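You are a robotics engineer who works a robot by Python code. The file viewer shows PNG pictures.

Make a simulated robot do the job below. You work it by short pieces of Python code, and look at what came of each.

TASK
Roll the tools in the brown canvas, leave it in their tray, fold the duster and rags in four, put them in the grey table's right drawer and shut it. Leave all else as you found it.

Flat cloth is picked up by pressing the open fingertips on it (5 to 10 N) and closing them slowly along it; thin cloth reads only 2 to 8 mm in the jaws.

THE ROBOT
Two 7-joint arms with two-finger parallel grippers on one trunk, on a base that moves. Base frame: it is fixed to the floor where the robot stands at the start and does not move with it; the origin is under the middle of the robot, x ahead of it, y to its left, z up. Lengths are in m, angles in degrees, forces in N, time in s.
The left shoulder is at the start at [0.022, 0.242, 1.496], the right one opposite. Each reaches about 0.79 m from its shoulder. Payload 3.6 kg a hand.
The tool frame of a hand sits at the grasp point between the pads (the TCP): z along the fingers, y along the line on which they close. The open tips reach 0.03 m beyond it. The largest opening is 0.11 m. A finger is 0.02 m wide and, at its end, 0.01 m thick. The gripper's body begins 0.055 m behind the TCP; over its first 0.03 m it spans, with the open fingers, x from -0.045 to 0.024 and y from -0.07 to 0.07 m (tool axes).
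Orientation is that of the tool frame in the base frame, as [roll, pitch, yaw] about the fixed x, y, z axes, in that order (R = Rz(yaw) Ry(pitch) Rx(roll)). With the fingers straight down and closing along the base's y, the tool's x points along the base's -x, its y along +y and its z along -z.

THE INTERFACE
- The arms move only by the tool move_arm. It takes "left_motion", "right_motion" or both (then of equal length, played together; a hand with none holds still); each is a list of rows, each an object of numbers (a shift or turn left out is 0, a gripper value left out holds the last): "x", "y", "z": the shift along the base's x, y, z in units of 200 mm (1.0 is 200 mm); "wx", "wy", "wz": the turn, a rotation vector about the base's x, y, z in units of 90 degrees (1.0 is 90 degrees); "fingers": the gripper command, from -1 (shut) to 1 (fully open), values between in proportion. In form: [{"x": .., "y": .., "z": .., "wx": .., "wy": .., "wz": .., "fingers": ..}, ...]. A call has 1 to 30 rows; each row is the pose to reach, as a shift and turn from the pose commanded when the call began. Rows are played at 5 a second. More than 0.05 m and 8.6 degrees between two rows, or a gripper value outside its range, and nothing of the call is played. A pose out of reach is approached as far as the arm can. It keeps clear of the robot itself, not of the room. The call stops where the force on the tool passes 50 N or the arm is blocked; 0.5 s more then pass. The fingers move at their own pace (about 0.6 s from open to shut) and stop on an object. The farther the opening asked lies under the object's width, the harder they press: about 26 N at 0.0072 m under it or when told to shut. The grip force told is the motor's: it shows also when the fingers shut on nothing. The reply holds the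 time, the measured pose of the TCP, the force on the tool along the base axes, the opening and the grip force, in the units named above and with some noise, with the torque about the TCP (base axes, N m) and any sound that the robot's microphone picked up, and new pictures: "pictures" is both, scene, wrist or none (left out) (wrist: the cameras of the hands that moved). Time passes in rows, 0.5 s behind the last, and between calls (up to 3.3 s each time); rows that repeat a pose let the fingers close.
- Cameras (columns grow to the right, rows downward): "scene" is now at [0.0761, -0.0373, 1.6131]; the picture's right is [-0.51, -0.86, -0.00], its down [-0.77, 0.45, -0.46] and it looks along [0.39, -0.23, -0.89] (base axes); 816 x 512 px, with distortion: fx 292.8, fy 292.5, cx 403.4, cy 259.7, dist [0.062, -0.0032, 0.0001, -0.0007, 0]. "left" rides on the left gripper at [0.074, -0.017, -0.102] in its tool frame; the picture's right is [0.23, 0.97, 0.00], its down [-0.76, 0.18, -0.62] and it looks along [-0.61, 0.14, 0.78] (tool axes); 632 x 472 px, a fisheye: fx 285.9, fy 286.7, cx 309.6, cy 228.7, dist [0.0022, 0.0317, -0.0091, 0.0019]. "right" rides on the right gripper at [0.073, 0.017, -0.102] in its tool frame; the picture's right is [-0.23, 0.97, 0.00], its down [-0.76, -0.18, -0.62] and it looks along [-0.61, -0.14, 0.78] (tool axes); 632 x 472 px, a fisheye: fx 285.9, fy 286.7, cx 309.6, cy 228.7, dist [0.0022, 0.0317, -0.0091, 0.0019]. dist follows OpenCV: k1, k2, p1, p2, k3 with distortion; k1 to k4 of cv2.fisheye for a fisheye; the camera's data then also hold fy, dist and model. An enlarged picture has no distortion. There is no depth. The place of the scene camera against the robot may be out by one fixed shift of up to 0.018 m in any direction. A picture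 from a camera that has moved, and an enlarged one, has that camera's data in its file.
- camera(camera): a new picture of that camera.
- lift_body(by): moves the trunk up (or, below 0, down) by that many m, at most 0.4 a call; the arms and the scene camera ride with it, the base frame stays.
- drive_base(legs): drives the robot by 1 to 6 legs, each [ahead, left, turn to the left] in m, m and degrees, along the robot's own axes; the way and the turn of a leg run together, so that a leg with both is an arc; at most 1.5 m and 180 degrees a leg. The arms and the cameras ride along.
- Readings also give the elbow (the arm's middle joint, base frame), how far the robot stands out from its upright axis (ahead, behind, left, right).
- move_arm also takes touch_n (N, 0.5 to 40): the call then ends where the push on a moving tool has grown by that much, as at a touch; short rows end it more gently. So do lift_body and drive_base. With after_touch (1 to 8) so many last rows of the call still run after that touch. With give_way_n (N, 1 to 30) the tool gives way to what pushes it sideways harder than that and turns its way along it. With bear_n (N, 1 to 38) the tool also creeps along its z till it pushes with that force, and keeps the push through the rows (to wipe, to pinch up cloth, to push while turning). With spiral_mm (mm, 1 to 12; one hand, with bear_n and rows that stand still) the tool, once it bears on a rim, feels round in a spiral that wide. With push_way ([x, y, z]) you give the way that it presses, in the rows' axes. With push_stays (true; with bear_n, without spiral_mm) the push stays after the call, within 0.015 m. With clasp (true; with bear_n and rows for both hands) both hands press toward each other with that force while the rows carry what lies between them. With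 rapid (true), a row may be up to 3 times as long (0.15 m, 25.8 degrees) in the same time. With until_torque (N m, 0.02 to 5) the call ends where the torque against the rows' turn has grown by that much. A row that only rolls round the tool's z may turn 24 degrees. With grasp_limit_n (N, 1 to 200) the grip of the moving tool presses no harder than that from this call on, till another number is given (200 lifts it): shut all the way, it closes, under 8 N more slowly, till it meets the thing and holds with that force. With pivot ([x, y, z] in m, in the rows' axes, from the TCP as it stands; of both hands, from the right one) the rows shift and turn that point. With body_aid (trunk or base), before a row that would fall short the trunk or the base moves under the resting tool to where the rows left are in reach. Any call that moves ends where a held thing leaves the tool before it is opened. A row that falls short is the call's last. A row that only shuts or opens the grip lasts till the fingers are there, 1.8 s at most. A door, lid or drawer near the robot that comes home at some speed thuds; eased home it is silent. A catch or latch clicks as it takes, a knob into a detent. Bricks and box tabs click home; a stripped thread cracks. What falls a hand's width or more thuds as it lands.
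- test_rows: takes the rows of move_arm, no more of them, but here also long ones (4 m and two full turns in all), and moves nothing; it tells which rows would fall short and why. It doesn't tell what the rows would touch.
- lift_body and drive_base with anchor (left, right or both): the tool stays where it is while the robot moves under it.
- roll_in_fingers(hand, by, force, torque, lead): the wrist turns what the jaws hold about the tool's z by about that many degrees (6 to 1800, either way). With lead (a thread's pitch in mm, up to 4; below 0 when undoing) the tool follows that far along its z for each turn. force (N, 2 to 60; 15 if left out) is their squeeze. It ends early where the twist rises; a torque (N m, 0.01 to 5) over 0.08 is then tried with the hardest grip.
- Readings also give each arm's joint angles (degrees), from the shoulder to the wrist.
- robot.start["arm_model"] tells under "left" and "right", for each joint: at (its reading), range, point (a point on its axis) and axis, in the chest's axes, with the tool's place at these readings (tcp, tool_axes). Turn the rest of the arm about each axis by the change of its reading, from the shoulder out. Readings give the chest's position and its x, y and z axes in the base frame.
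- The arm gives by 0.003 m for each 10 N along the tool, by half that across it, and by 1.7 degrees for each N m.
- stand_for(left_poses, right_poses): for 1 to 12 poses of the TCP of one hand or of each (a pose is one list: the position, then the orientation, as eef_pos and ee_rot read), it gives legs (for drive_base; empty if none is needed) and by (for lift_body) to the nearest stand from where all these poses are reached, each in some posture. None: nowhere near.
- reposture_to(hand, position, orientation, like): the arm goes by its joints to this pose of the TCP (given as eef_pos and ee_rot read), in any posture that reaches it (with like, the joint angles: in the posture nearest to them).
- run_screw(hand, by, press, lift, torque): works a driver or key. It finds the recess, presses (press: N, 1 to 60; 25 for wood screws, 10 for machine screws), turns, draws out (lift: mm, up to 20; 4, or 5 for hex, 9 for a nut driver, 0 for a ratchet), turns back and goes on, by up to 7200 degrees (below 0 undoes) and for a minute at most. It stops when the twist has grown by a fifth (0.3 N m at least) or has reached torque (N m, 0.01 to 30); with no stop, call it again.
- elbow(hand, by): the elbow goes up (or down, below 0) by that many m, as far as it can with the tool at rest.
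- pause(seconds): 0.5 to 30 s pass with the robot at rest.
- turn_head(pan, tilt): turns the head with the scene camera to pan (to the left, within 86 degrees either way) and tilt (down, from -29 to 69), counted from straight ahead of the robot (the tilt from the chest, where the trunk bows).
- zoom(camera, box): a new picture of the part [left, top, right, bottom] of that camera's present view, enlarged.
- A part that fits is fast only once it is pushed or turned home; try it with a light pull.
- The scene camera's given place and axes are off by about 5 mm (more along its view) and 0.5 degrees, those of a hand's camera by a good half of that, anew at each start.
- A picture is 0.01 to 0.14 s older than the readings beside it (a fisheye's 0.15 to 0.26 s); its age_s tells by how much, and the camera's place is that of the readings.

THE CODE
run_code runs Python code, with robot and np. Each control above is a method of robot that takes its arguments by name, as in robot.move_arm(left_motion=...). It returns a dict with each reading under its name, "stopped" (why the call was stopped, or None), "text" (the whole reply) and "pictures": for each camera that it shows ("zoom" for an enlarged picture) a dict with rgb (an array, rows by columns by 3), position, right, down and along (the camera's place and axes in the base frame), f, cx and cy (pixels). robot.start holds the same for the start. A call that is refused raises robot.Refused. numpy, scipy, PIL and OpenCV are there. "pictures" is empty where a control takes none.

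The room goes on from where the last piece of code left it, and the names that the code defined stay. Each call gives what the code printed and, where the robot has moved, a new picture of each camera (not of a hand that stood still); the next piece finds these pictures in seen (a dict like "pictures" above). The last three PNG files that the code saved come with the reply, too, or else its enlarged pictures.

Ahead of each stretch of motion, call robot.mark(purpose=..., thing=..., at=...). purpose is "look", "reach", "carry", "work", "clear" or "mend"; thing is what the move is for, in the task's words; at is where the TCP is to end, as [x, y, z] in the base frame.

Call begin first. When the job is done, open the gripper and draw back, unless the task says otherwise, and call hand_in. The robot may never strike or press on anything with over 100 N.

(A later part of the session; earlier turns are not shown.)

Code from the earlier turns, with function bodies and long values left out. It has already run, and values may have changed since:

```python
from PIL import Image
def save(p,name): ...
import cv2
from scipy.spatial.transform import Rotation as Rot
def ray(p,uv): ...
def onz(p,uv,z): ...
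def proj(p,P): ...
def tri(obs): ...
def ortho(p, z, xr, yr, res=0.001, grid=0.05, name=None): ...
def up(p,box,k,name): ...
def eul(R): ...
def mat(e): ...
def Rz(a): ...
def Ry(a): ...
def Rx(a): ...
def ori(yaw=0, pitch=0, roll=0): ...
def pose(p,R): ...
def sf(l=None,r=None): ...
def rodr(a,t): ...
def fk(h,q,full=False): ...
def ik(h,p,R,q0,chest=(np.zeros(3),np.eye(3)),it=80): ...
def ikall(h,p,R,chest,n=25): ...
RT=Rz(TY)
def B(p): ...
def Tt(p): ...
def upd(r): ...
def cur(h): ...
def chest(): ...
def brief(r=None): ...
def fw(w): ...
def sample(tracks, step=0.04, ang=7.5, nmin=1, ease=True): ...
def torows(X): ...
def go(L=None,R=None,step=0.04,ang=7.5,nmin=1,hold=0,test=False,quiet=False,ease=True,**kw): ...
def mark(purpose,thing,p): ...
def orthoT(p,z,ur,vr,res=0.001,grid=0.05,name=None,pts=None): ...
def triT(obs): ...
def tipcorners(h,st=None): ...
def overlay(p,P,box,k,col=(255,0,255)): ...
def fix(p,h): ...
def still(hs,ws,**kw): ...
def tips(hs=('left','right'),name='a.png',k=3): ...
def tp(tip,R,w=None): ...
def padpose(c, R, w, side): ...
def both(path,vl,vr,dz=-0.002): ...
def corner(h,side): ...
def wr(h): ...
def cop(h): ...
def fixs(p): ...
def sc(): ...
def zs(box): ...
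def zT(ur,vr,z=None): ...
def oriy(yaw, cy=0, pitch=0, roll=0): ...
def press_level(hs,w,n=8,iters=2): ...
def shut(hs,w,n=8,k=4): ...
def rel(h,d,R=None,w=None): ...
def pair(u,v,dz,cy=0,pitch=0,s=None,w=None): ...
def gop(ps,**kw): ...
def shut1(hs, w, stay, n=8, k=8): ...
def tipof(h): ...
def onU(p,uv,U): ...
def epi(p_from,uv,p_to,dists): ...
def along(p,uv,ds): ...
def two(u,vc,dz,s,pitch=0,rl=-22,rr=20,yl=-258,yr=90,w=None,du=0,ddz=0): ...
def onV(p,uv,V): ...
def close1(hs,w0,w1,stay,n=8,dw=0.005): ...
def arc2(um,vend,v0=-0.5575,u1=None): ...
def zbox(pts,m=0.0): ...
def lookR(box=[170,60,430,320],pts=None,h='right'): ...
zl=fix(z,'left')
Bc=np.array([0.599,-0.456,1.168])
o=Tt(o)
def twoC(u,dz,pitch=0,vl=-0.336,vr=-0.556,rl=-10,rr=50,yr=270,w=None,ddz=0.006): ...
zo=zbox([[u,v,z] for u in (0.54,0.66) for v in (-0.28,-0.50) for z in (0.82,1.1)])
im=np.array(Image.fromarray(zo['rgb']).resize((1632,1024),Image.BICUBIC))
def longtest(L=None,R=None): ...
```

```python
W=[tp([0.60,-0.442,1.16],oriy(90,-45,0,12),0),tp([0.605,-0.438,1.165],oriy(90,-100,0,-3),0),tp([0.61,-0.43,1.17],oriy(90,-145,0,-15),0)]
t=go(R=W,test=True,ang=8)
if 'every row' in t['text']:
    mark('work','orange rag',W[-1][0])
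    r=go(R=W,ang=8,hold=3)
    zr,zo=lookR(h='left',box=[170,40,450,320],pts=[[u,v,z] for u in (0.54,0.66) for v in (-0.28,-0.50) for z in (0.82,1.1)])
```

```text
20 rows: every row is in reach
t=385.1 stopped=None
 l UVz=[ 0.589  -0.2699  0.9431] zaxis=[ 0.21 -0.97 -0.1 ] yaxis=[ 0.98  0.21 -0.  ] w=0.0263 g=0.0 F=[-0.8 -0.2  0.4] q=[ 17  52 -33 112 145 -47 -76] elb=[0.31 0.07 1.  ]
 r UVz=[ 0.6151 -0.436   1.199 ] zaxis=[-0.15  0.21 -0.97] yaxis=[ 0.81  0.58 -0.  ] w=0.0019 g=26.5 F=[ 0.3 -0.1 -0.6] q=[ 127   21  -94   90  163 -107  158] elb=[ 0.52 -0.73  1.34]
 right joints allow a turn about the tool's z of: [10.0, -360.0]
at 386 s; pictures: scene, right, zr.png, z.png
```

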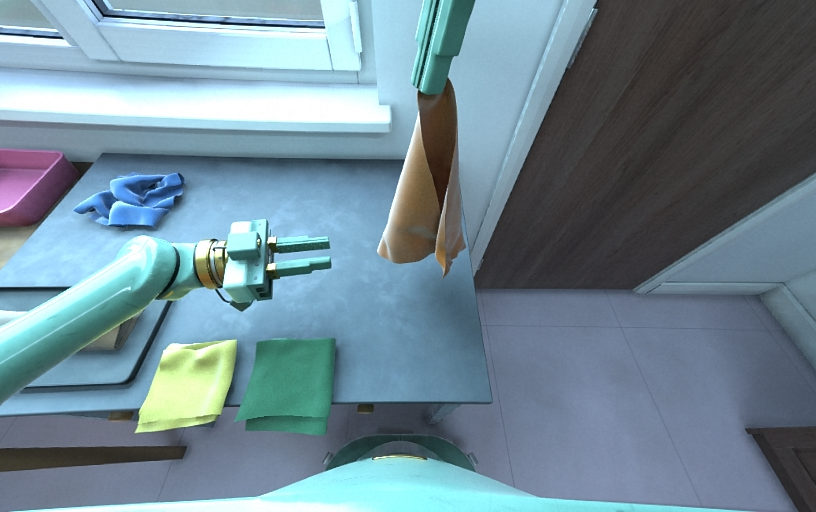

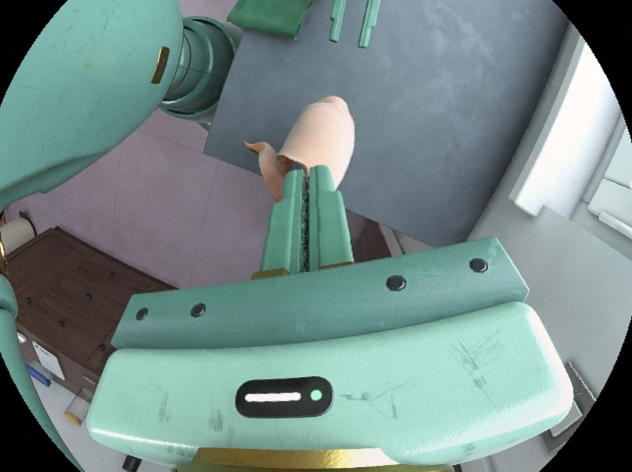

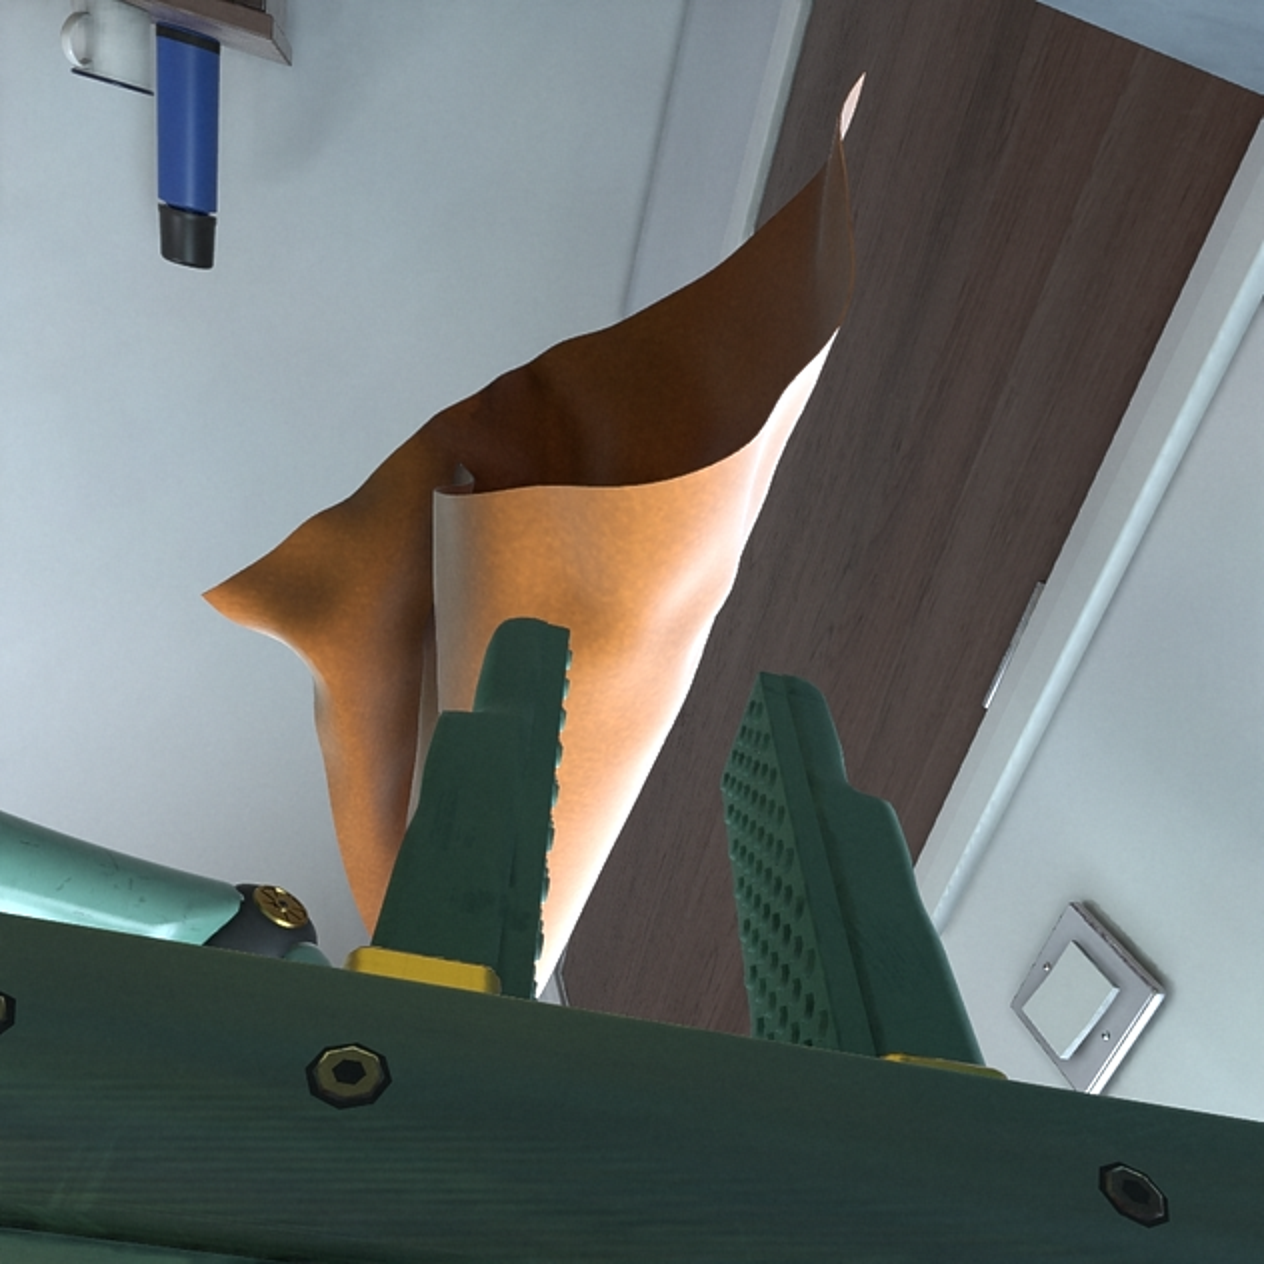

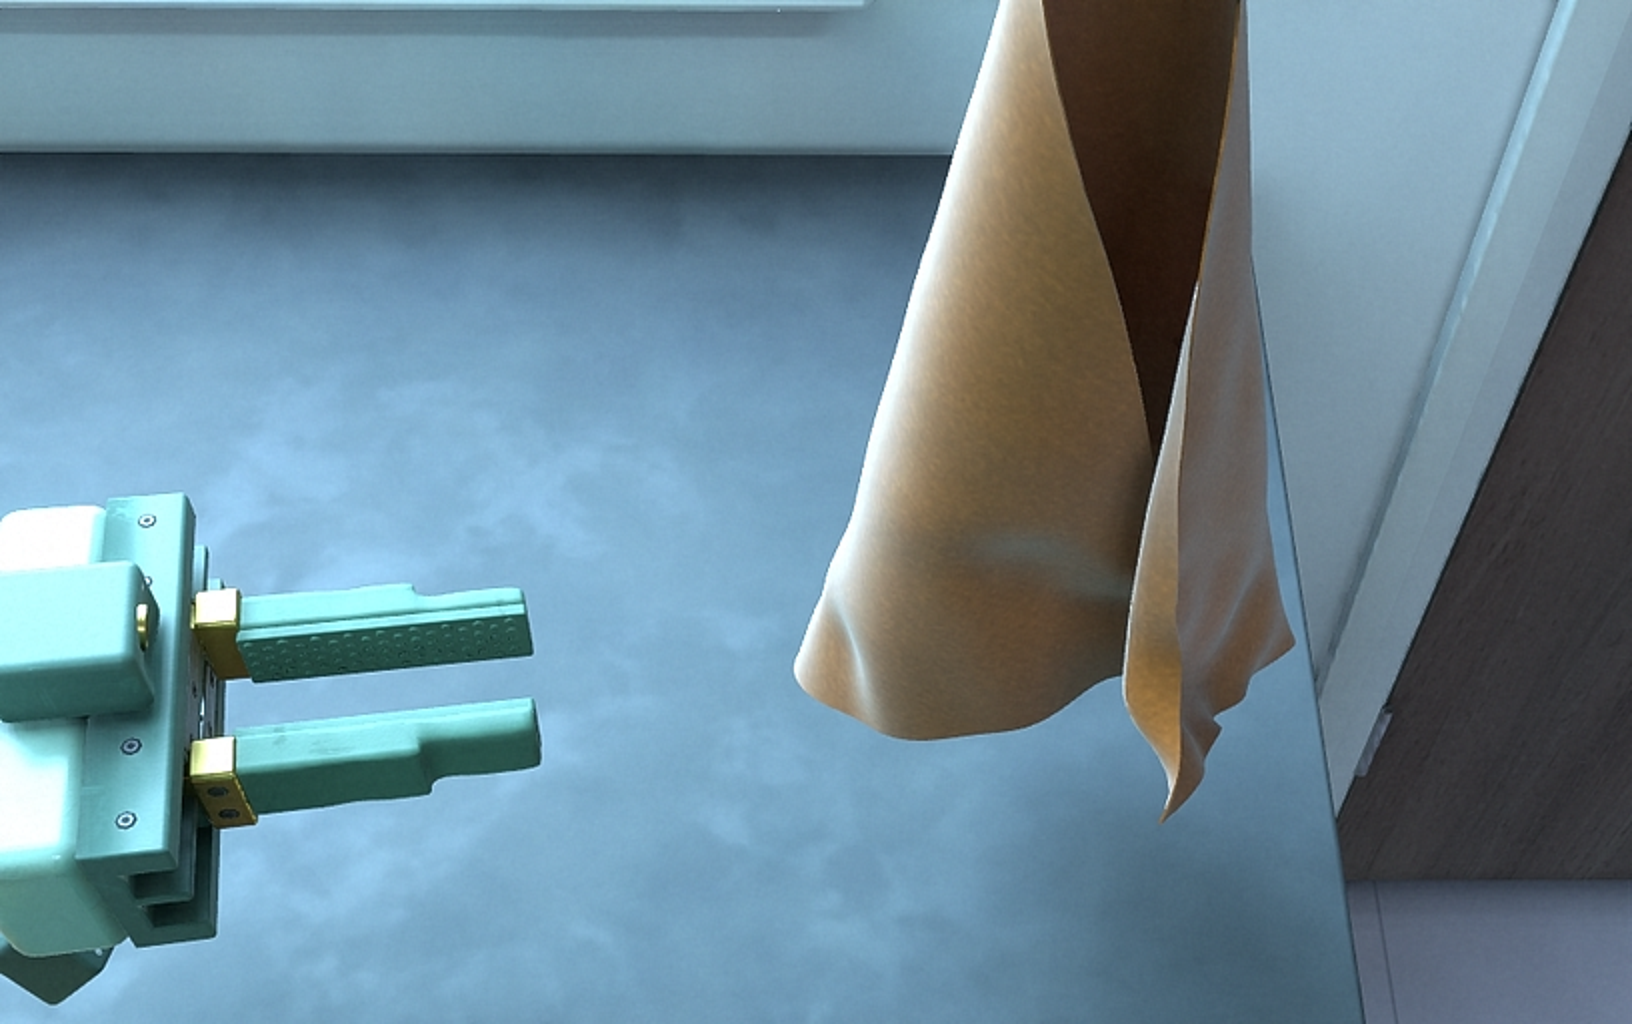

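```python
W=[tp([0.605,-0.435,1.165],oriy(90,-100,0,-1),0),tp([0.60,-0.44,1.16],oriy(90,-48,0,14),0),tp([0.595,-0.44,1.155],oriy(90,0,0,30),0)]
t=go(R=W,test=True,ang=8)
if 'every row' in t['text']:
    mark('mend','orange rag',W[-1][0])
    r=go(R=W,ang=8,hold=3)
    zr,zo=lookR(h='left',box=[170,40,450,320],pts=[[u,v,z] for u in (0.54,0.66) for v in (-0.28,-0.50) for z in (0.82,1.1)])
```

```text
20 rows: every row is in reach
t=392.9 stopped=None
 l UVz=[ 0.589  -0.27    0.9432] zaxis=[ 0.21 -0.97 -0.1 ] yaxis=[ 0.98  0.21 -0.  ] w=0.0263 g=0.1 F=[-0.8 -0.2  0.5] q=[ 17  52 -33 112 145 -47 -76] elb=[0.31 0.07 1.  ]
 r UVz=[ 0.5949 -0.4554  1.1807] zaxis=[-0.    0.5  -0.87] yaxis=[-1.    0.01  0.01] w=0.0019 g=26.0 F=[ 0.2  0.1 -0.8] q=[  83   22  -41  111  144 -133   46] elb=[ 0.55 -0.75  1.14]
 right joints allow a turn about the tool's z of: [190.0, -240.0]
at 394 s; pictures: scene, right, zr.png, z.png
```

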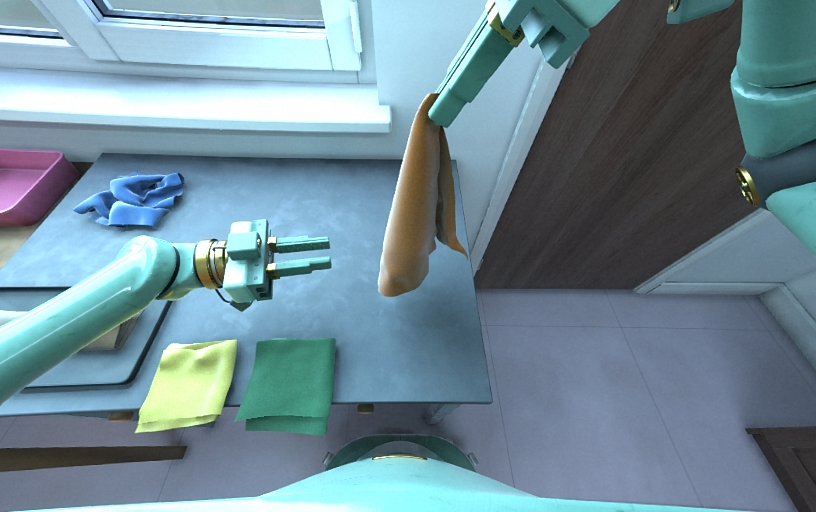

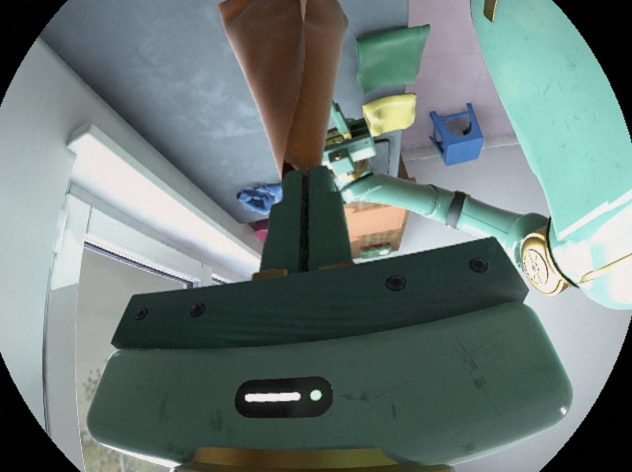

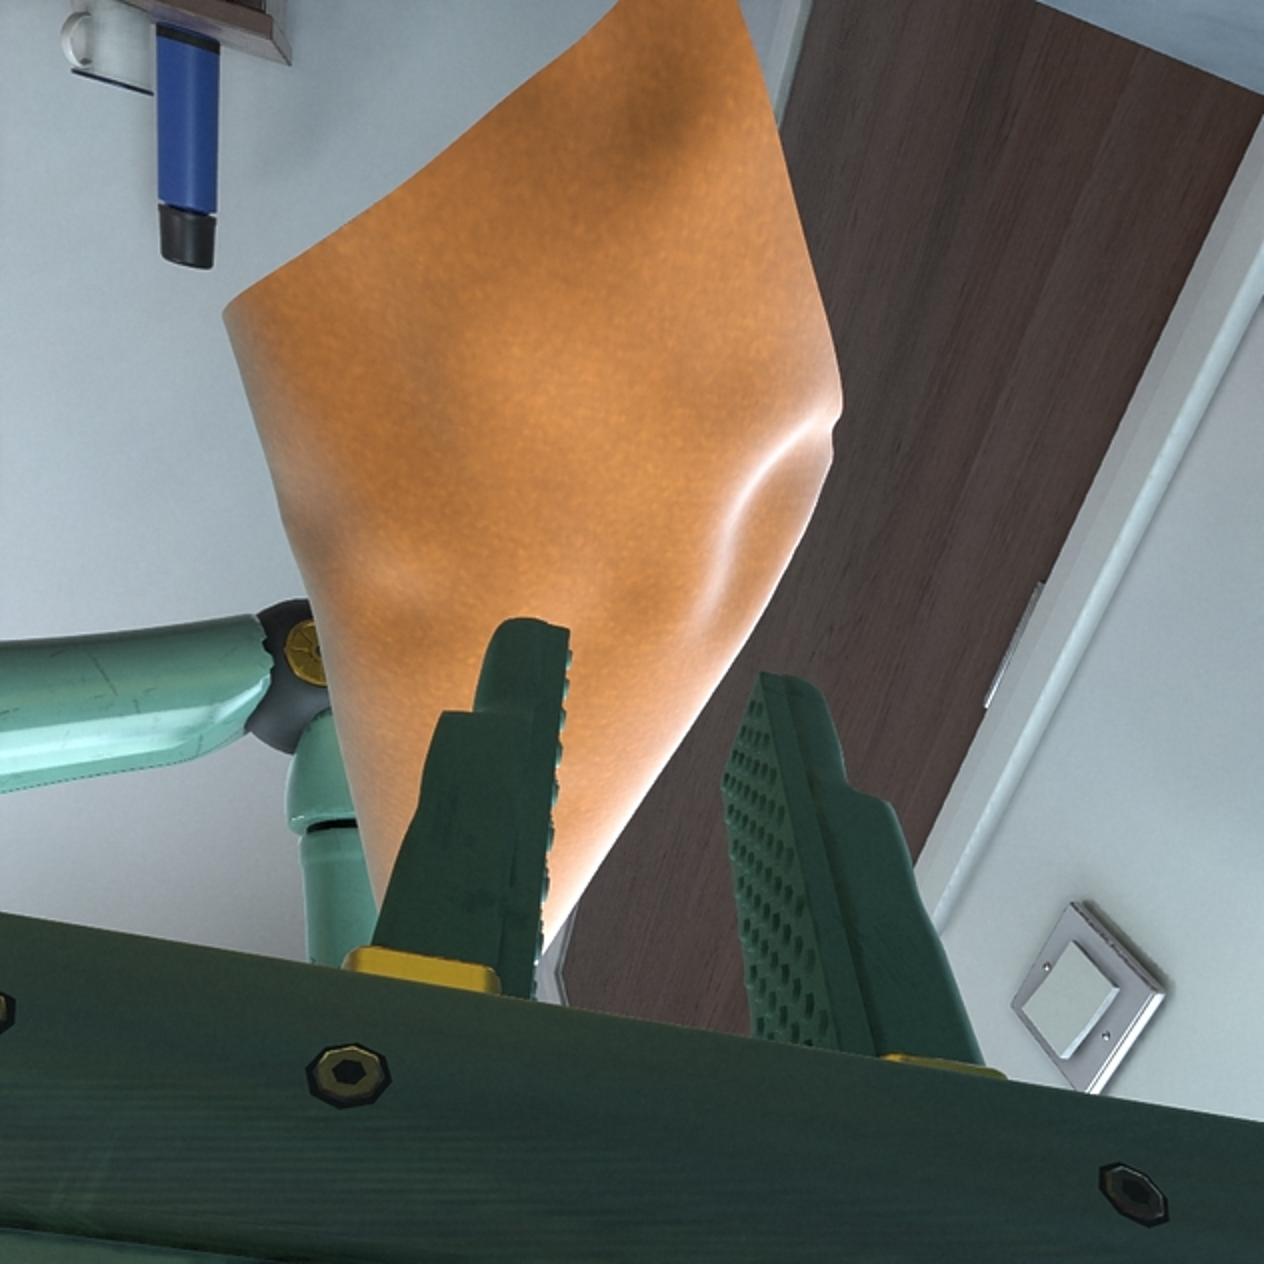

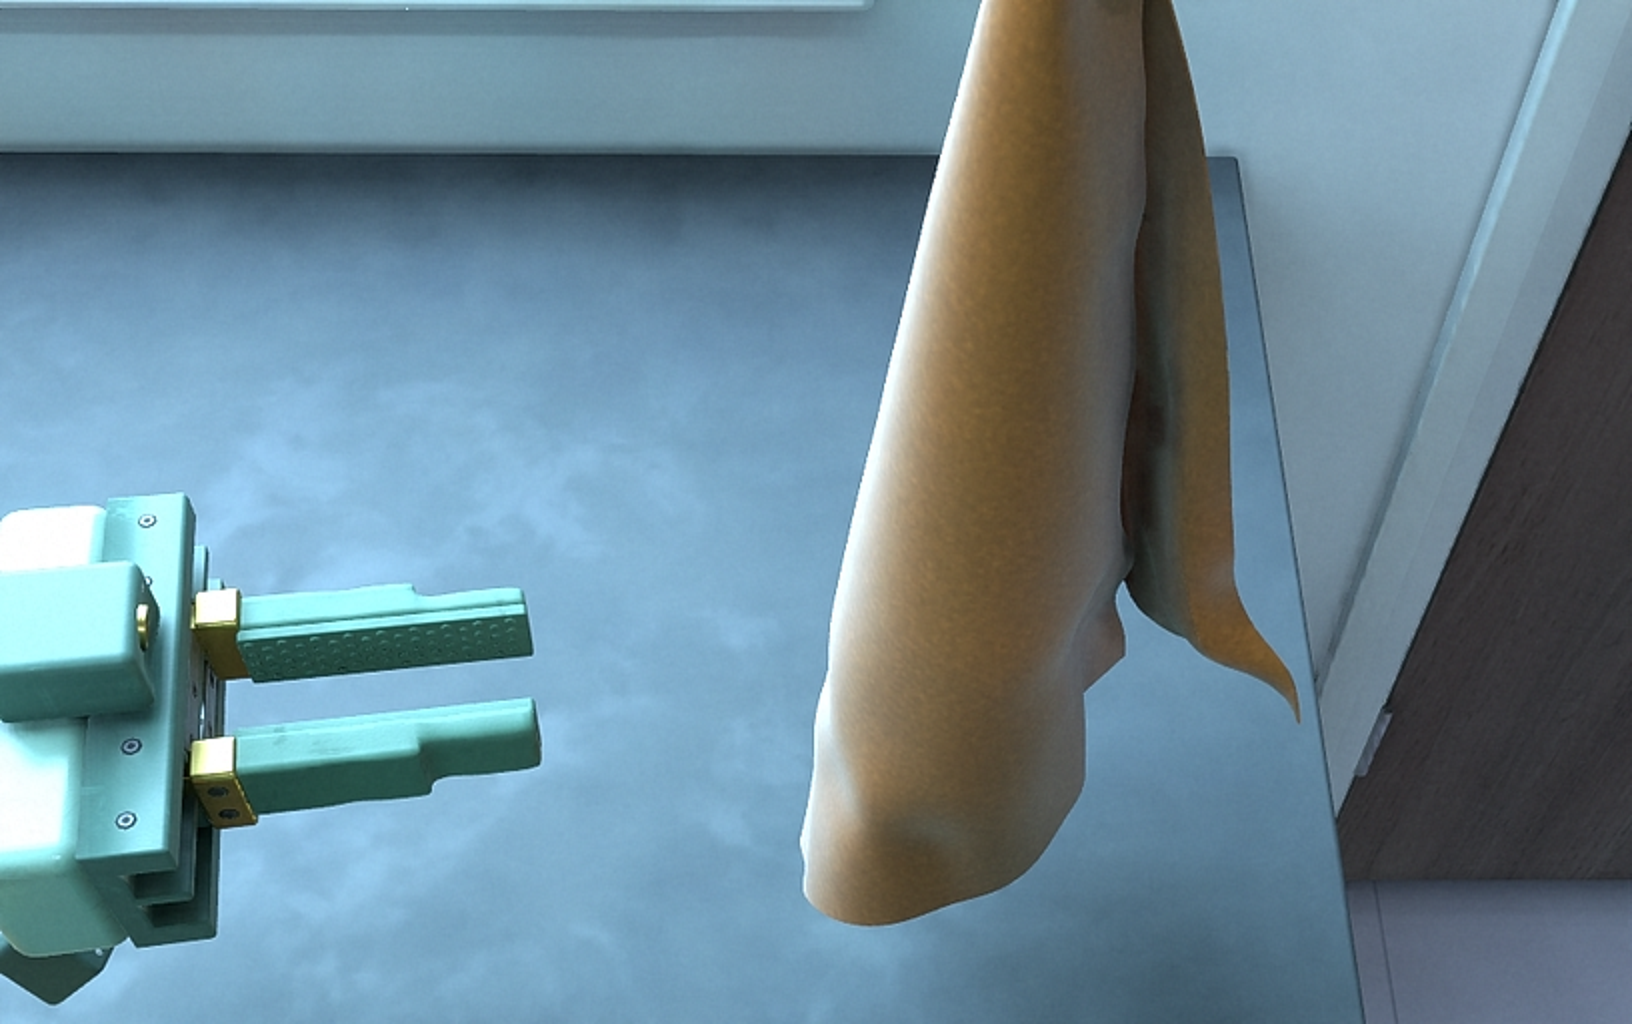

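```python
W=[tp([0.605,-0.44,1.16],oriy(90,40,0,14),0),tp([0.62,-0.44,1.166],oriy(90,85,0,-3),0),tp([0.635,-0.44,1.17],oriy(90,125,0,-15),0)]
t=go(R=W,test=True,ang=8)
if 'every row' in t['text']:
    mark('mend','orange rag',W[-1][0])
    r=go(R=W,ang=8,hold=3)
    zr,zo=lookR(h='left',box=[170,40,450,320],pts=[[u,v,z] for u in (0.54,0.66) for v in (-0.28,-0.50) for z in (0.82,1.1)])
```

```text
18 rows: every row is in reach
t=401.1 stopped=None
 l UVz=[ 0.589  -0.27    0.9431] zaxis=[ 0.21 -0.97 -0.1 ] yaxis=[ 0.98  0.21 -0.  ] w=0.0263 g=0.0 F=[-0.9 -0.1  0.5] q=[ 17  52 -33 112 145 -47 -76] elb=[0.31 0.07 1.  ]
 r UVz=[ 0.6284 -0.4448  1.199 ] zaxis=[ 0.21  0.15 -0.97] yaxis=[ 0.58 -0.82  0.  ] w=0.0019 g=25.9 F=[-0.3 -0.3 -0.4] q=[ 106   19  -64  102  143 -136  -80] elb=[ 0.55 -0.73  1.25]
 right joints allow a turn about the tool's z of: [310.0, -110.0]
at 402 s; pictures: scene, right, zr.png, z.png
```

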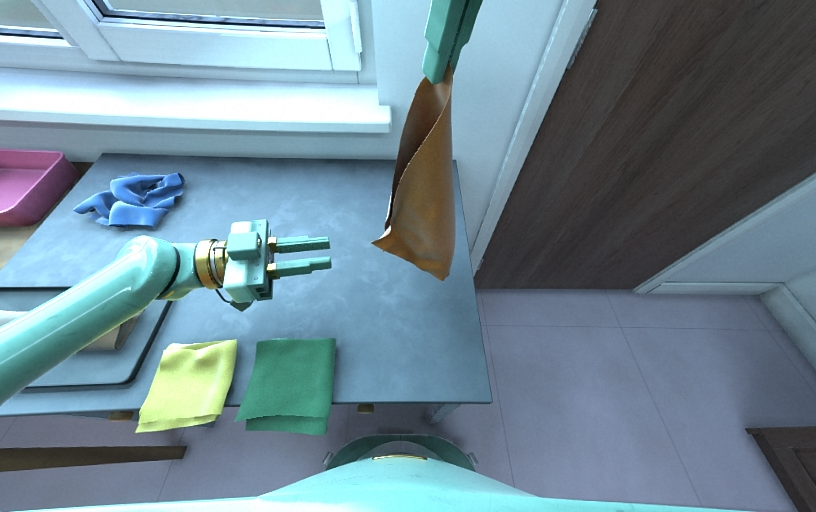

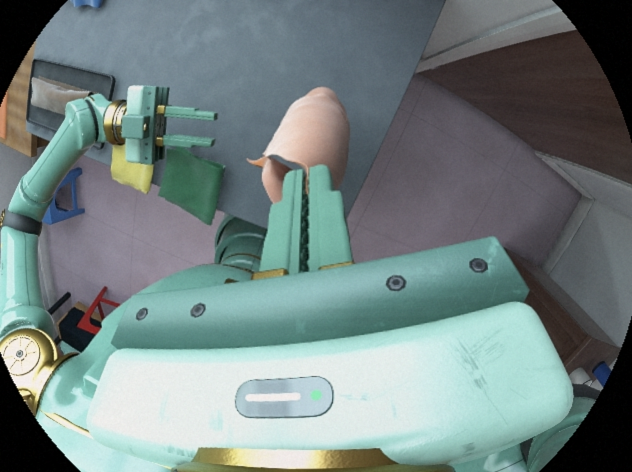

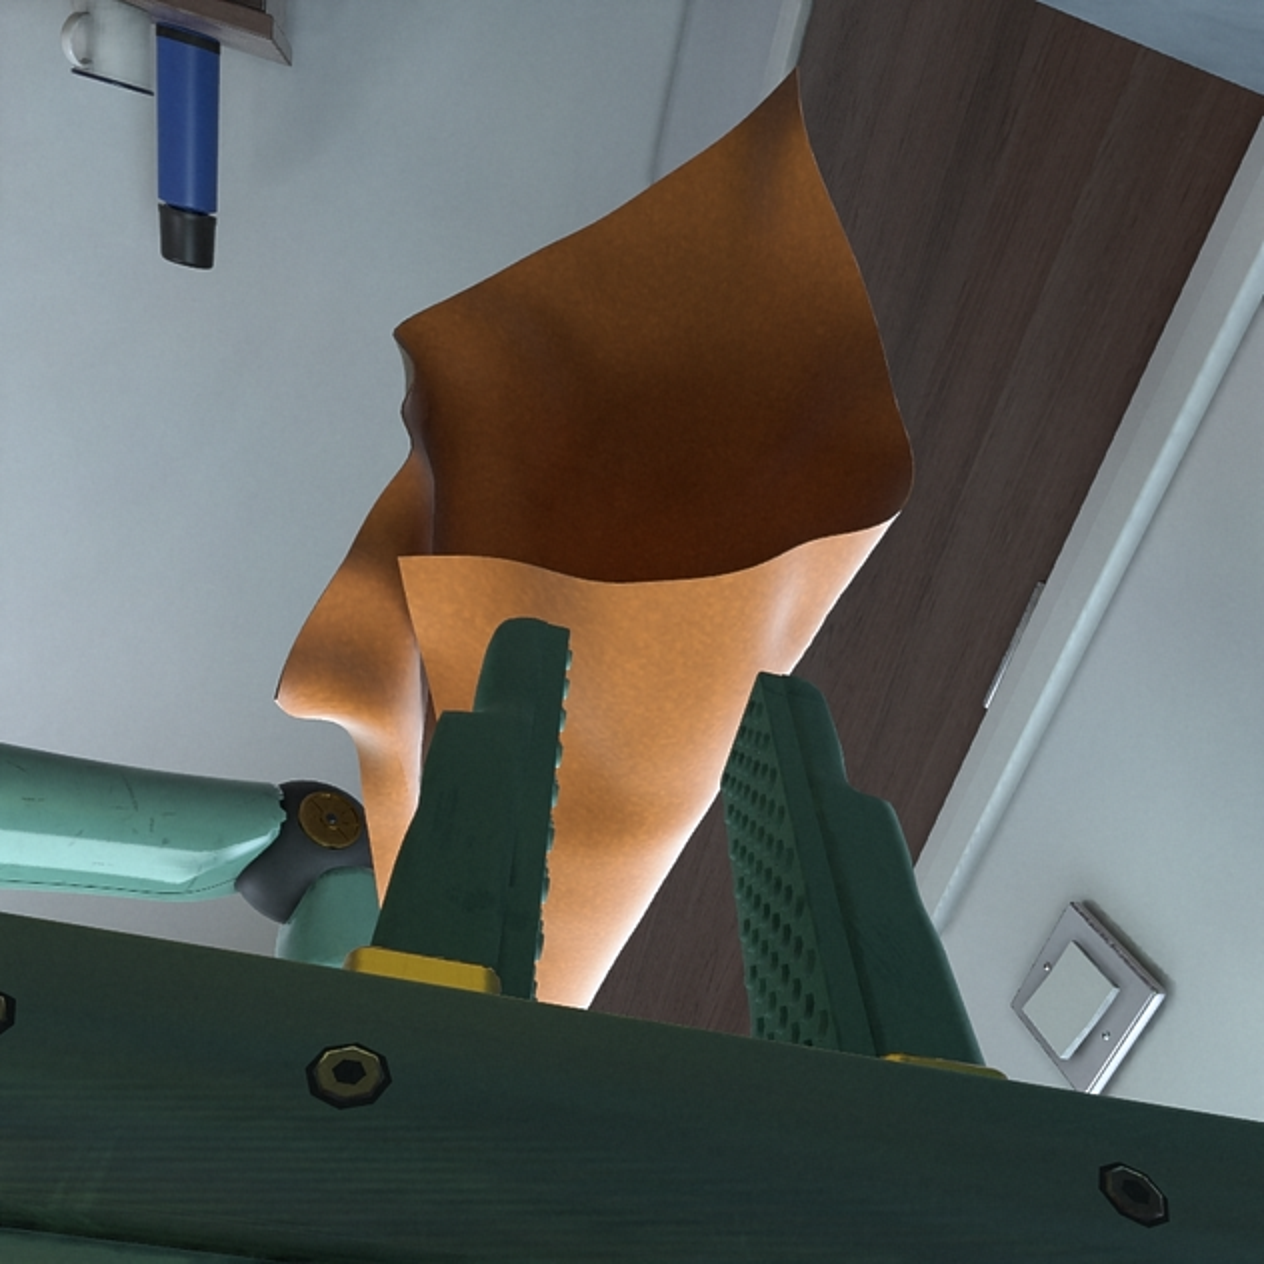

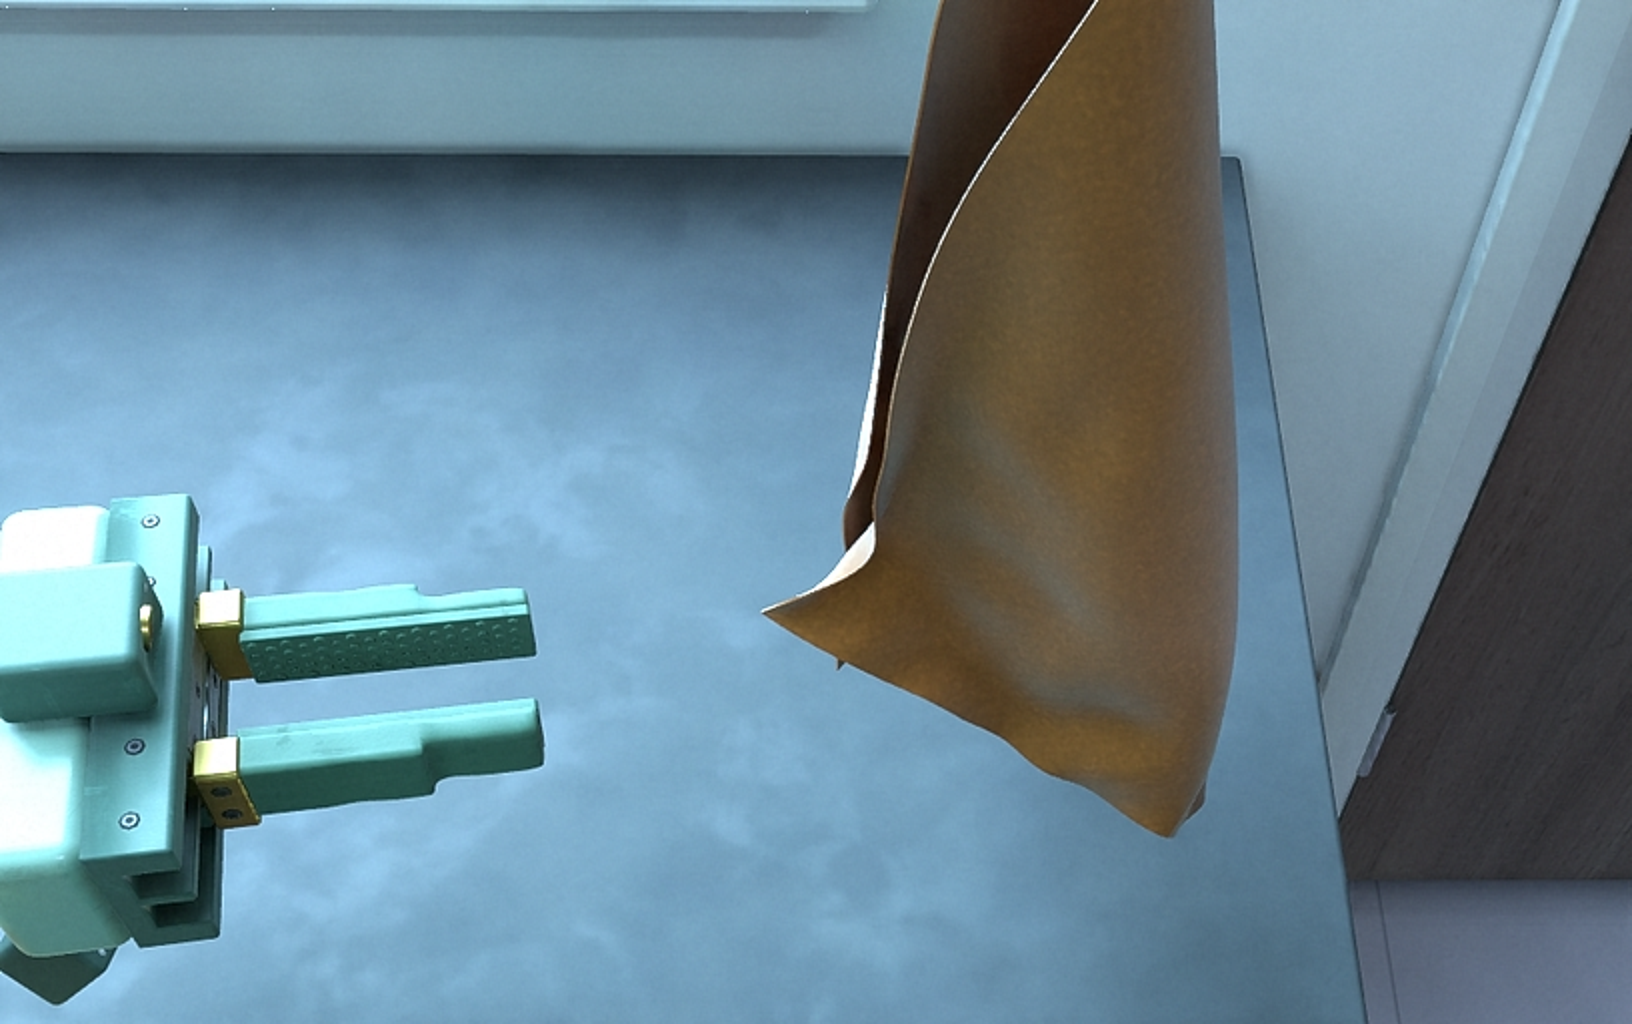

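```python
zr,zo=lookR(h='left',box=[200,110,320,230],pts=[[u,v,z] for u in (0.56,0.63) for v in (-0.33,-0.44) for z in (0.92,1.02)])
```

```text
at 406 s; pictures: zr.png, z.png
```

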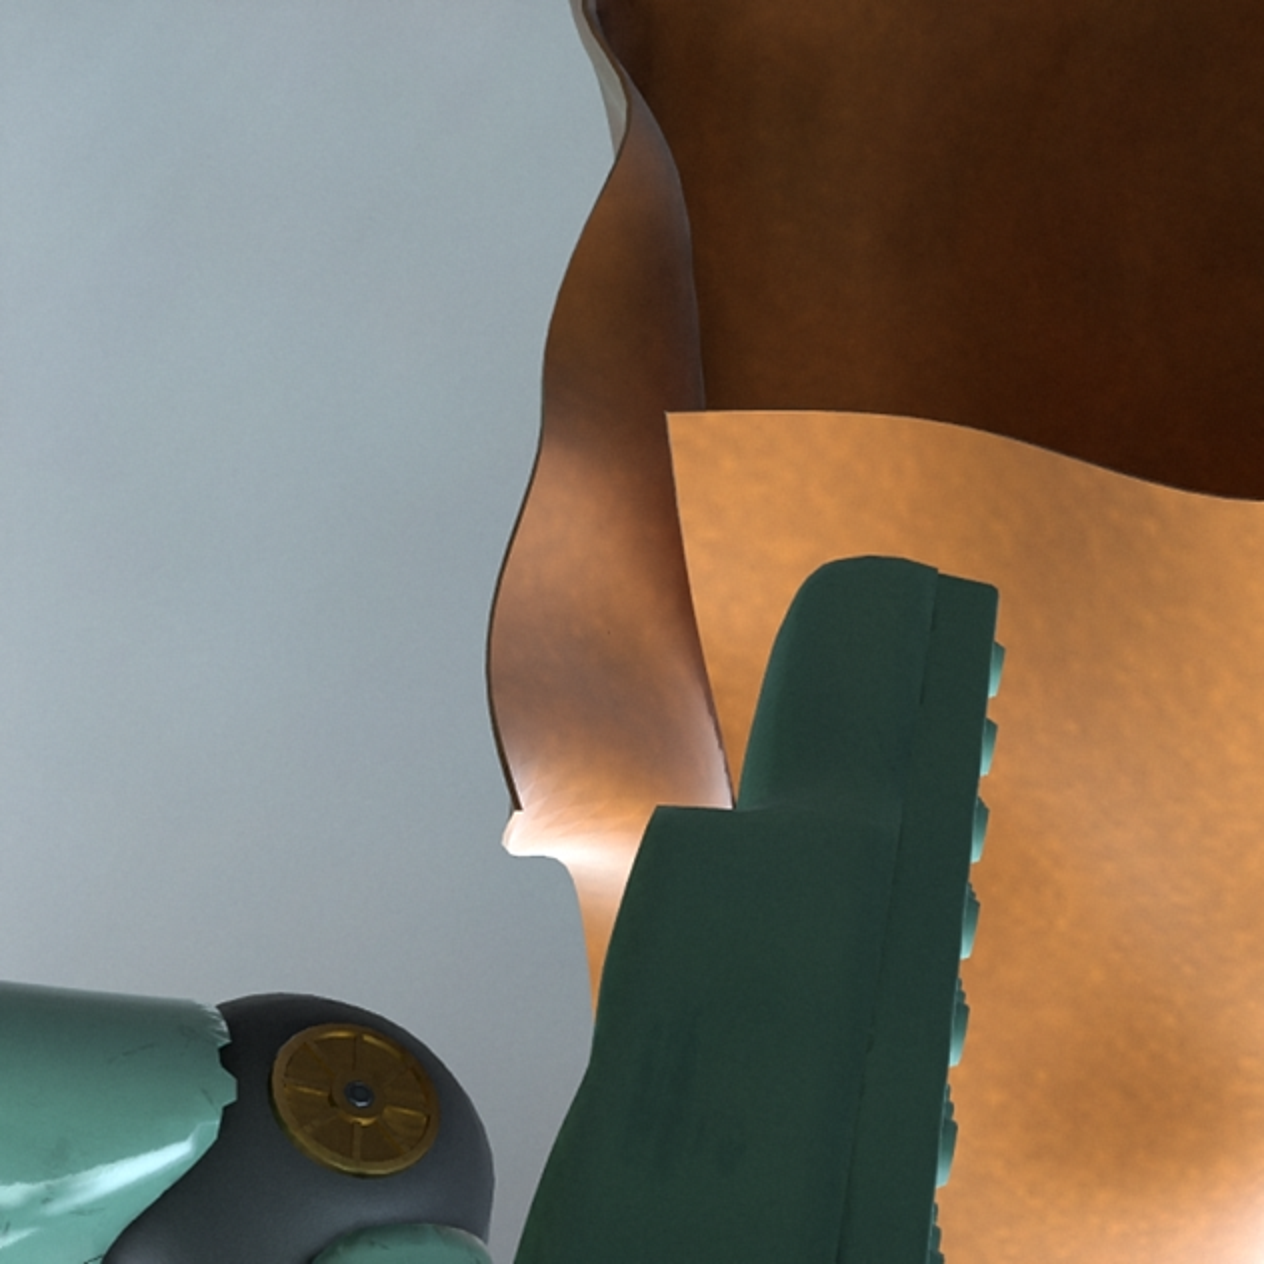

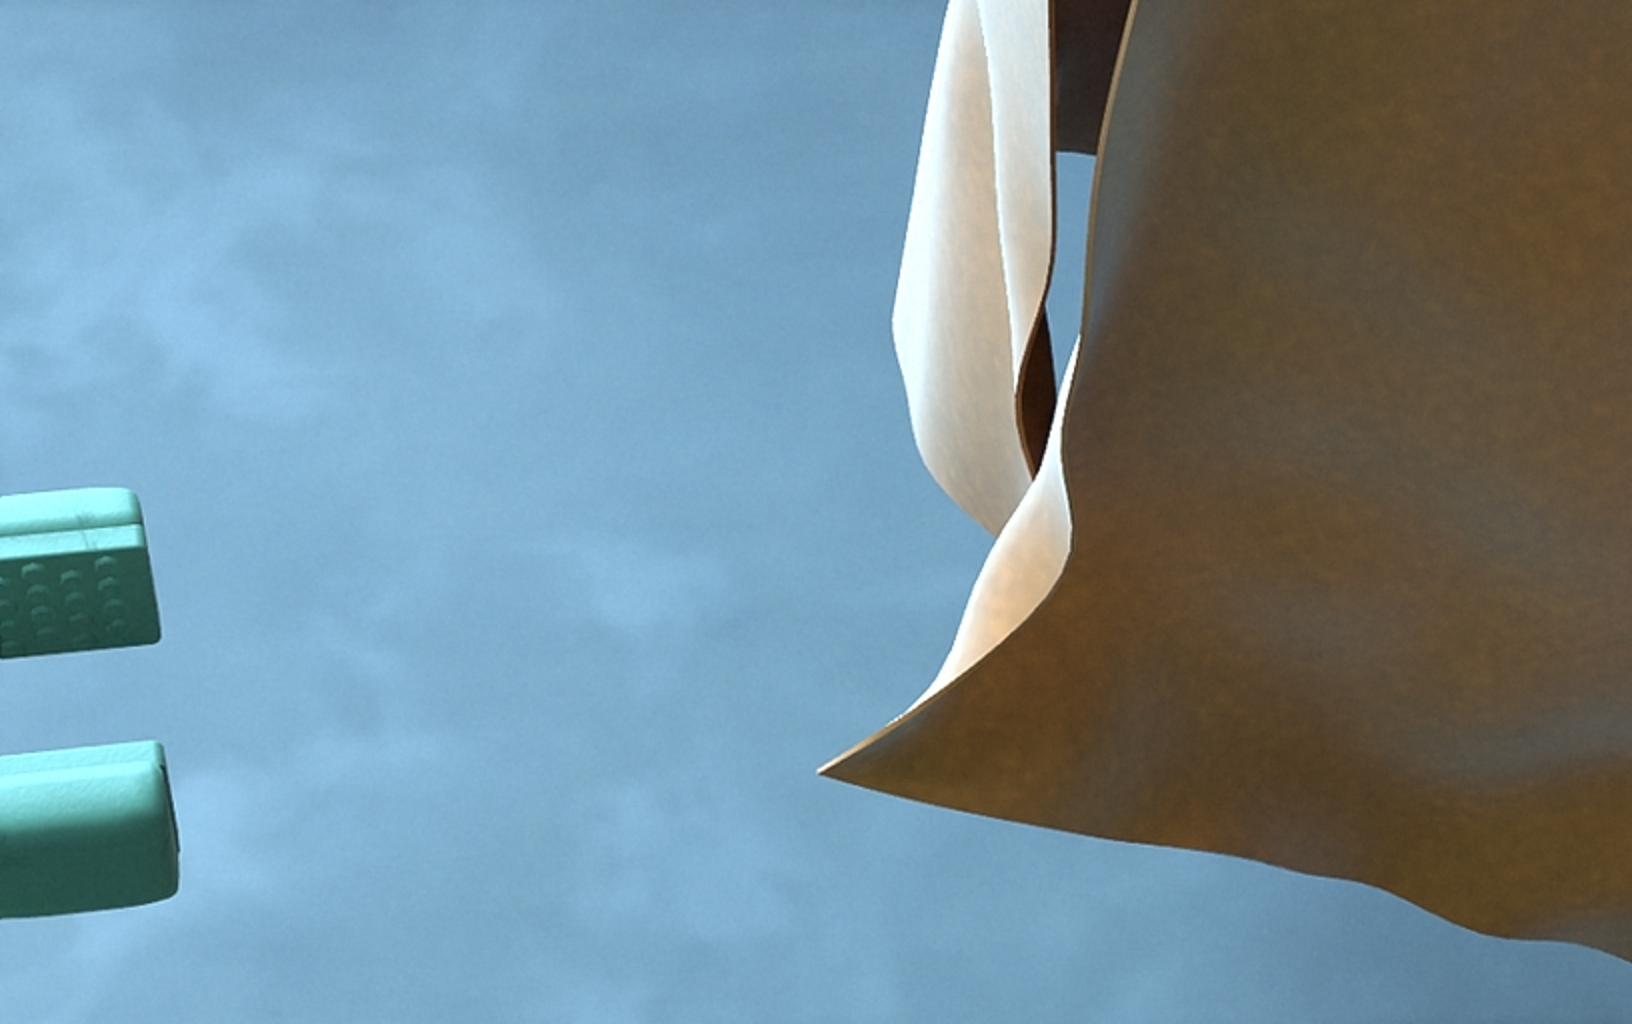

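```python
def curve_tri(pa,ca,pb,pts):
    # pts in picture pb, curve ca in picture pa (both in doubled pixels)
    ca=np.array(ca,float); s=np.r_[0,np.cumsum(np.linalg.norm(np.diff(ca,axis=0),axis=1))]; t=np.linspace(0,s[-1],120)
    C=np.c_[np.interp(t,s,ca[:,0]),np.interp(t,s,ca[:,1])]
    for q in pts:
        best=min(((triT([(pa,c/2),(pb,np.array(q)/2)]),c) for c in C),key=lambda a:a[0][1][0])
        print(q,best[0],np.round(best[1]))
XA,e=triT([(zr,(259,405)),(zo,(409,386))]); print('A',XA,e)
print('AD'); curve_tri(zr,[(518,810),(490,700),(490,640),(510,540),(540,440),(548,330),(590,215),(628,110),(590,10)],zo,[(950,808),(1100,838),(1250,860),(1500,937)])
print('AB'); curve_tri(zr,[(518,810),(503,845),(520,855),(565,862),(585,930),(595,1020)],zo,[(930,695),(1020,625),(1070,550),(1062,440),(1085,320)])
for u in (0.59,0.6,0.61,0.62):
    print(u,onU(zr,(333,206),u))
```

```text
A [ 0.562  -0.3806  0.981 ] [0.0041, 0.0041]
AD
(950, 808) (array([ 0.5638, -0.3952,  0.9635]), [0.0, 0.0]) [517. 516.]
(1100, 838) (array([ 0.5659, -0.4117,  0.9536]), [0.0001, 0.0001]) [547. 345.]
(1250, 860) (array([ 0.5718, -0.4293,  0.9388]), [0.0, 0.0]) [619. 134.]
(1500, 937) (array([ 0.568 , -0.4584,  0.9328]), [0.0027, 0.0027]) [590.  10.]
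AB
(930, 695) (array([ 0.5647, -0.3933,  0.9884]), [0.0021, 0.0021]) [518. 810.]
(1020, 625) (array([ 0.5672, -0.4034,  0.9945]), [0.0002, 0.0002]) [518. 810.]
(1070, 550) (array([ 0.5712, -0.4087,  1.002 ]), [0.0, 0.0]) [549. 859.]
(1062, 440) (array([ 0.5764, -0.4079,  1.0137]), [0.0, 0.0]) [590. 974.]
(1085, 320) (array([ 0.5803, -0.4116,  1.0235]), [0.0031, 0.0031]) [ 595. 1020.]
0.59 [[ 0.59   -0.5167  0.9904]]
0.6 [[ 0.6    -0.5975  1.0154]]
0.61 [[ 0.61   -0.6783  1.0404]]
0.62 [[ 0.62   -0.7591  1.0654]]
at 406 s; pictures: none, as the robot has not moved
```

```python
XA=onV(zr,(259,405),-0.381)[0]; print(XA)
Rg=oriy(-90,8,0,-62); Rt_=RT.T@Rg
tipn=XA+Rt_@np.array([-0.006,0,0.019]); d=Rt_[:,2]
W=[tp(tipn-0.075*d+[0.005,0,-0.025],oriy(-90,10,0,-72),0.026),tp(tipn-0.033*d,Rg,0.026)]
t=go(L=W+[tp(tipn,Rg,0.024)],test=True)
if 'every row' in t['text']:
    mark('reach','orange rag',tp(tipn,Rg)[0])
    r=go(L=W,step=0.025)
    zr,zo=lookR(h='left',box=[260,110,380,230],pts=[[u,v,z] for u in (0.54,0.61) for v in (-0.33,-0.44) for z in (0.93,1.03)])
```

```text
[ 0.5654 -0.381   0.984 ]
6 rows: every row is in reach
t=407.6 stopped=None
 l UVz=[ 0.5606 -0.3457  1.0097] zaxis=[ 0.12 -0.87 -0.47] yaxis=[ 0.99  0.14 -0.  ] w=0.0263 g=0.1 F=[-0.5  0.1  0.3] q=[ 52  55 -59 131  99 -47 -11] elb=[0.4  0.07 1.06]
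 r UVz=[ 0.6284 -0.4449  1.1991] zaxis=[ 0.21  0.15 -0.97] yaxis=[ 0.58 -0.82  0.  ] w=0.0019 g=25.9 F=[-0.4 -0.3 -0.3] q=[ 106   19  -64  102  143 -136  -80] elb=[ 0.55 -0.73  1.25]
 left joints allow a turn about the tool's z of: [160.0, -180.0]
at 408 s; pictures: scene, left, zr.png, z.png
```

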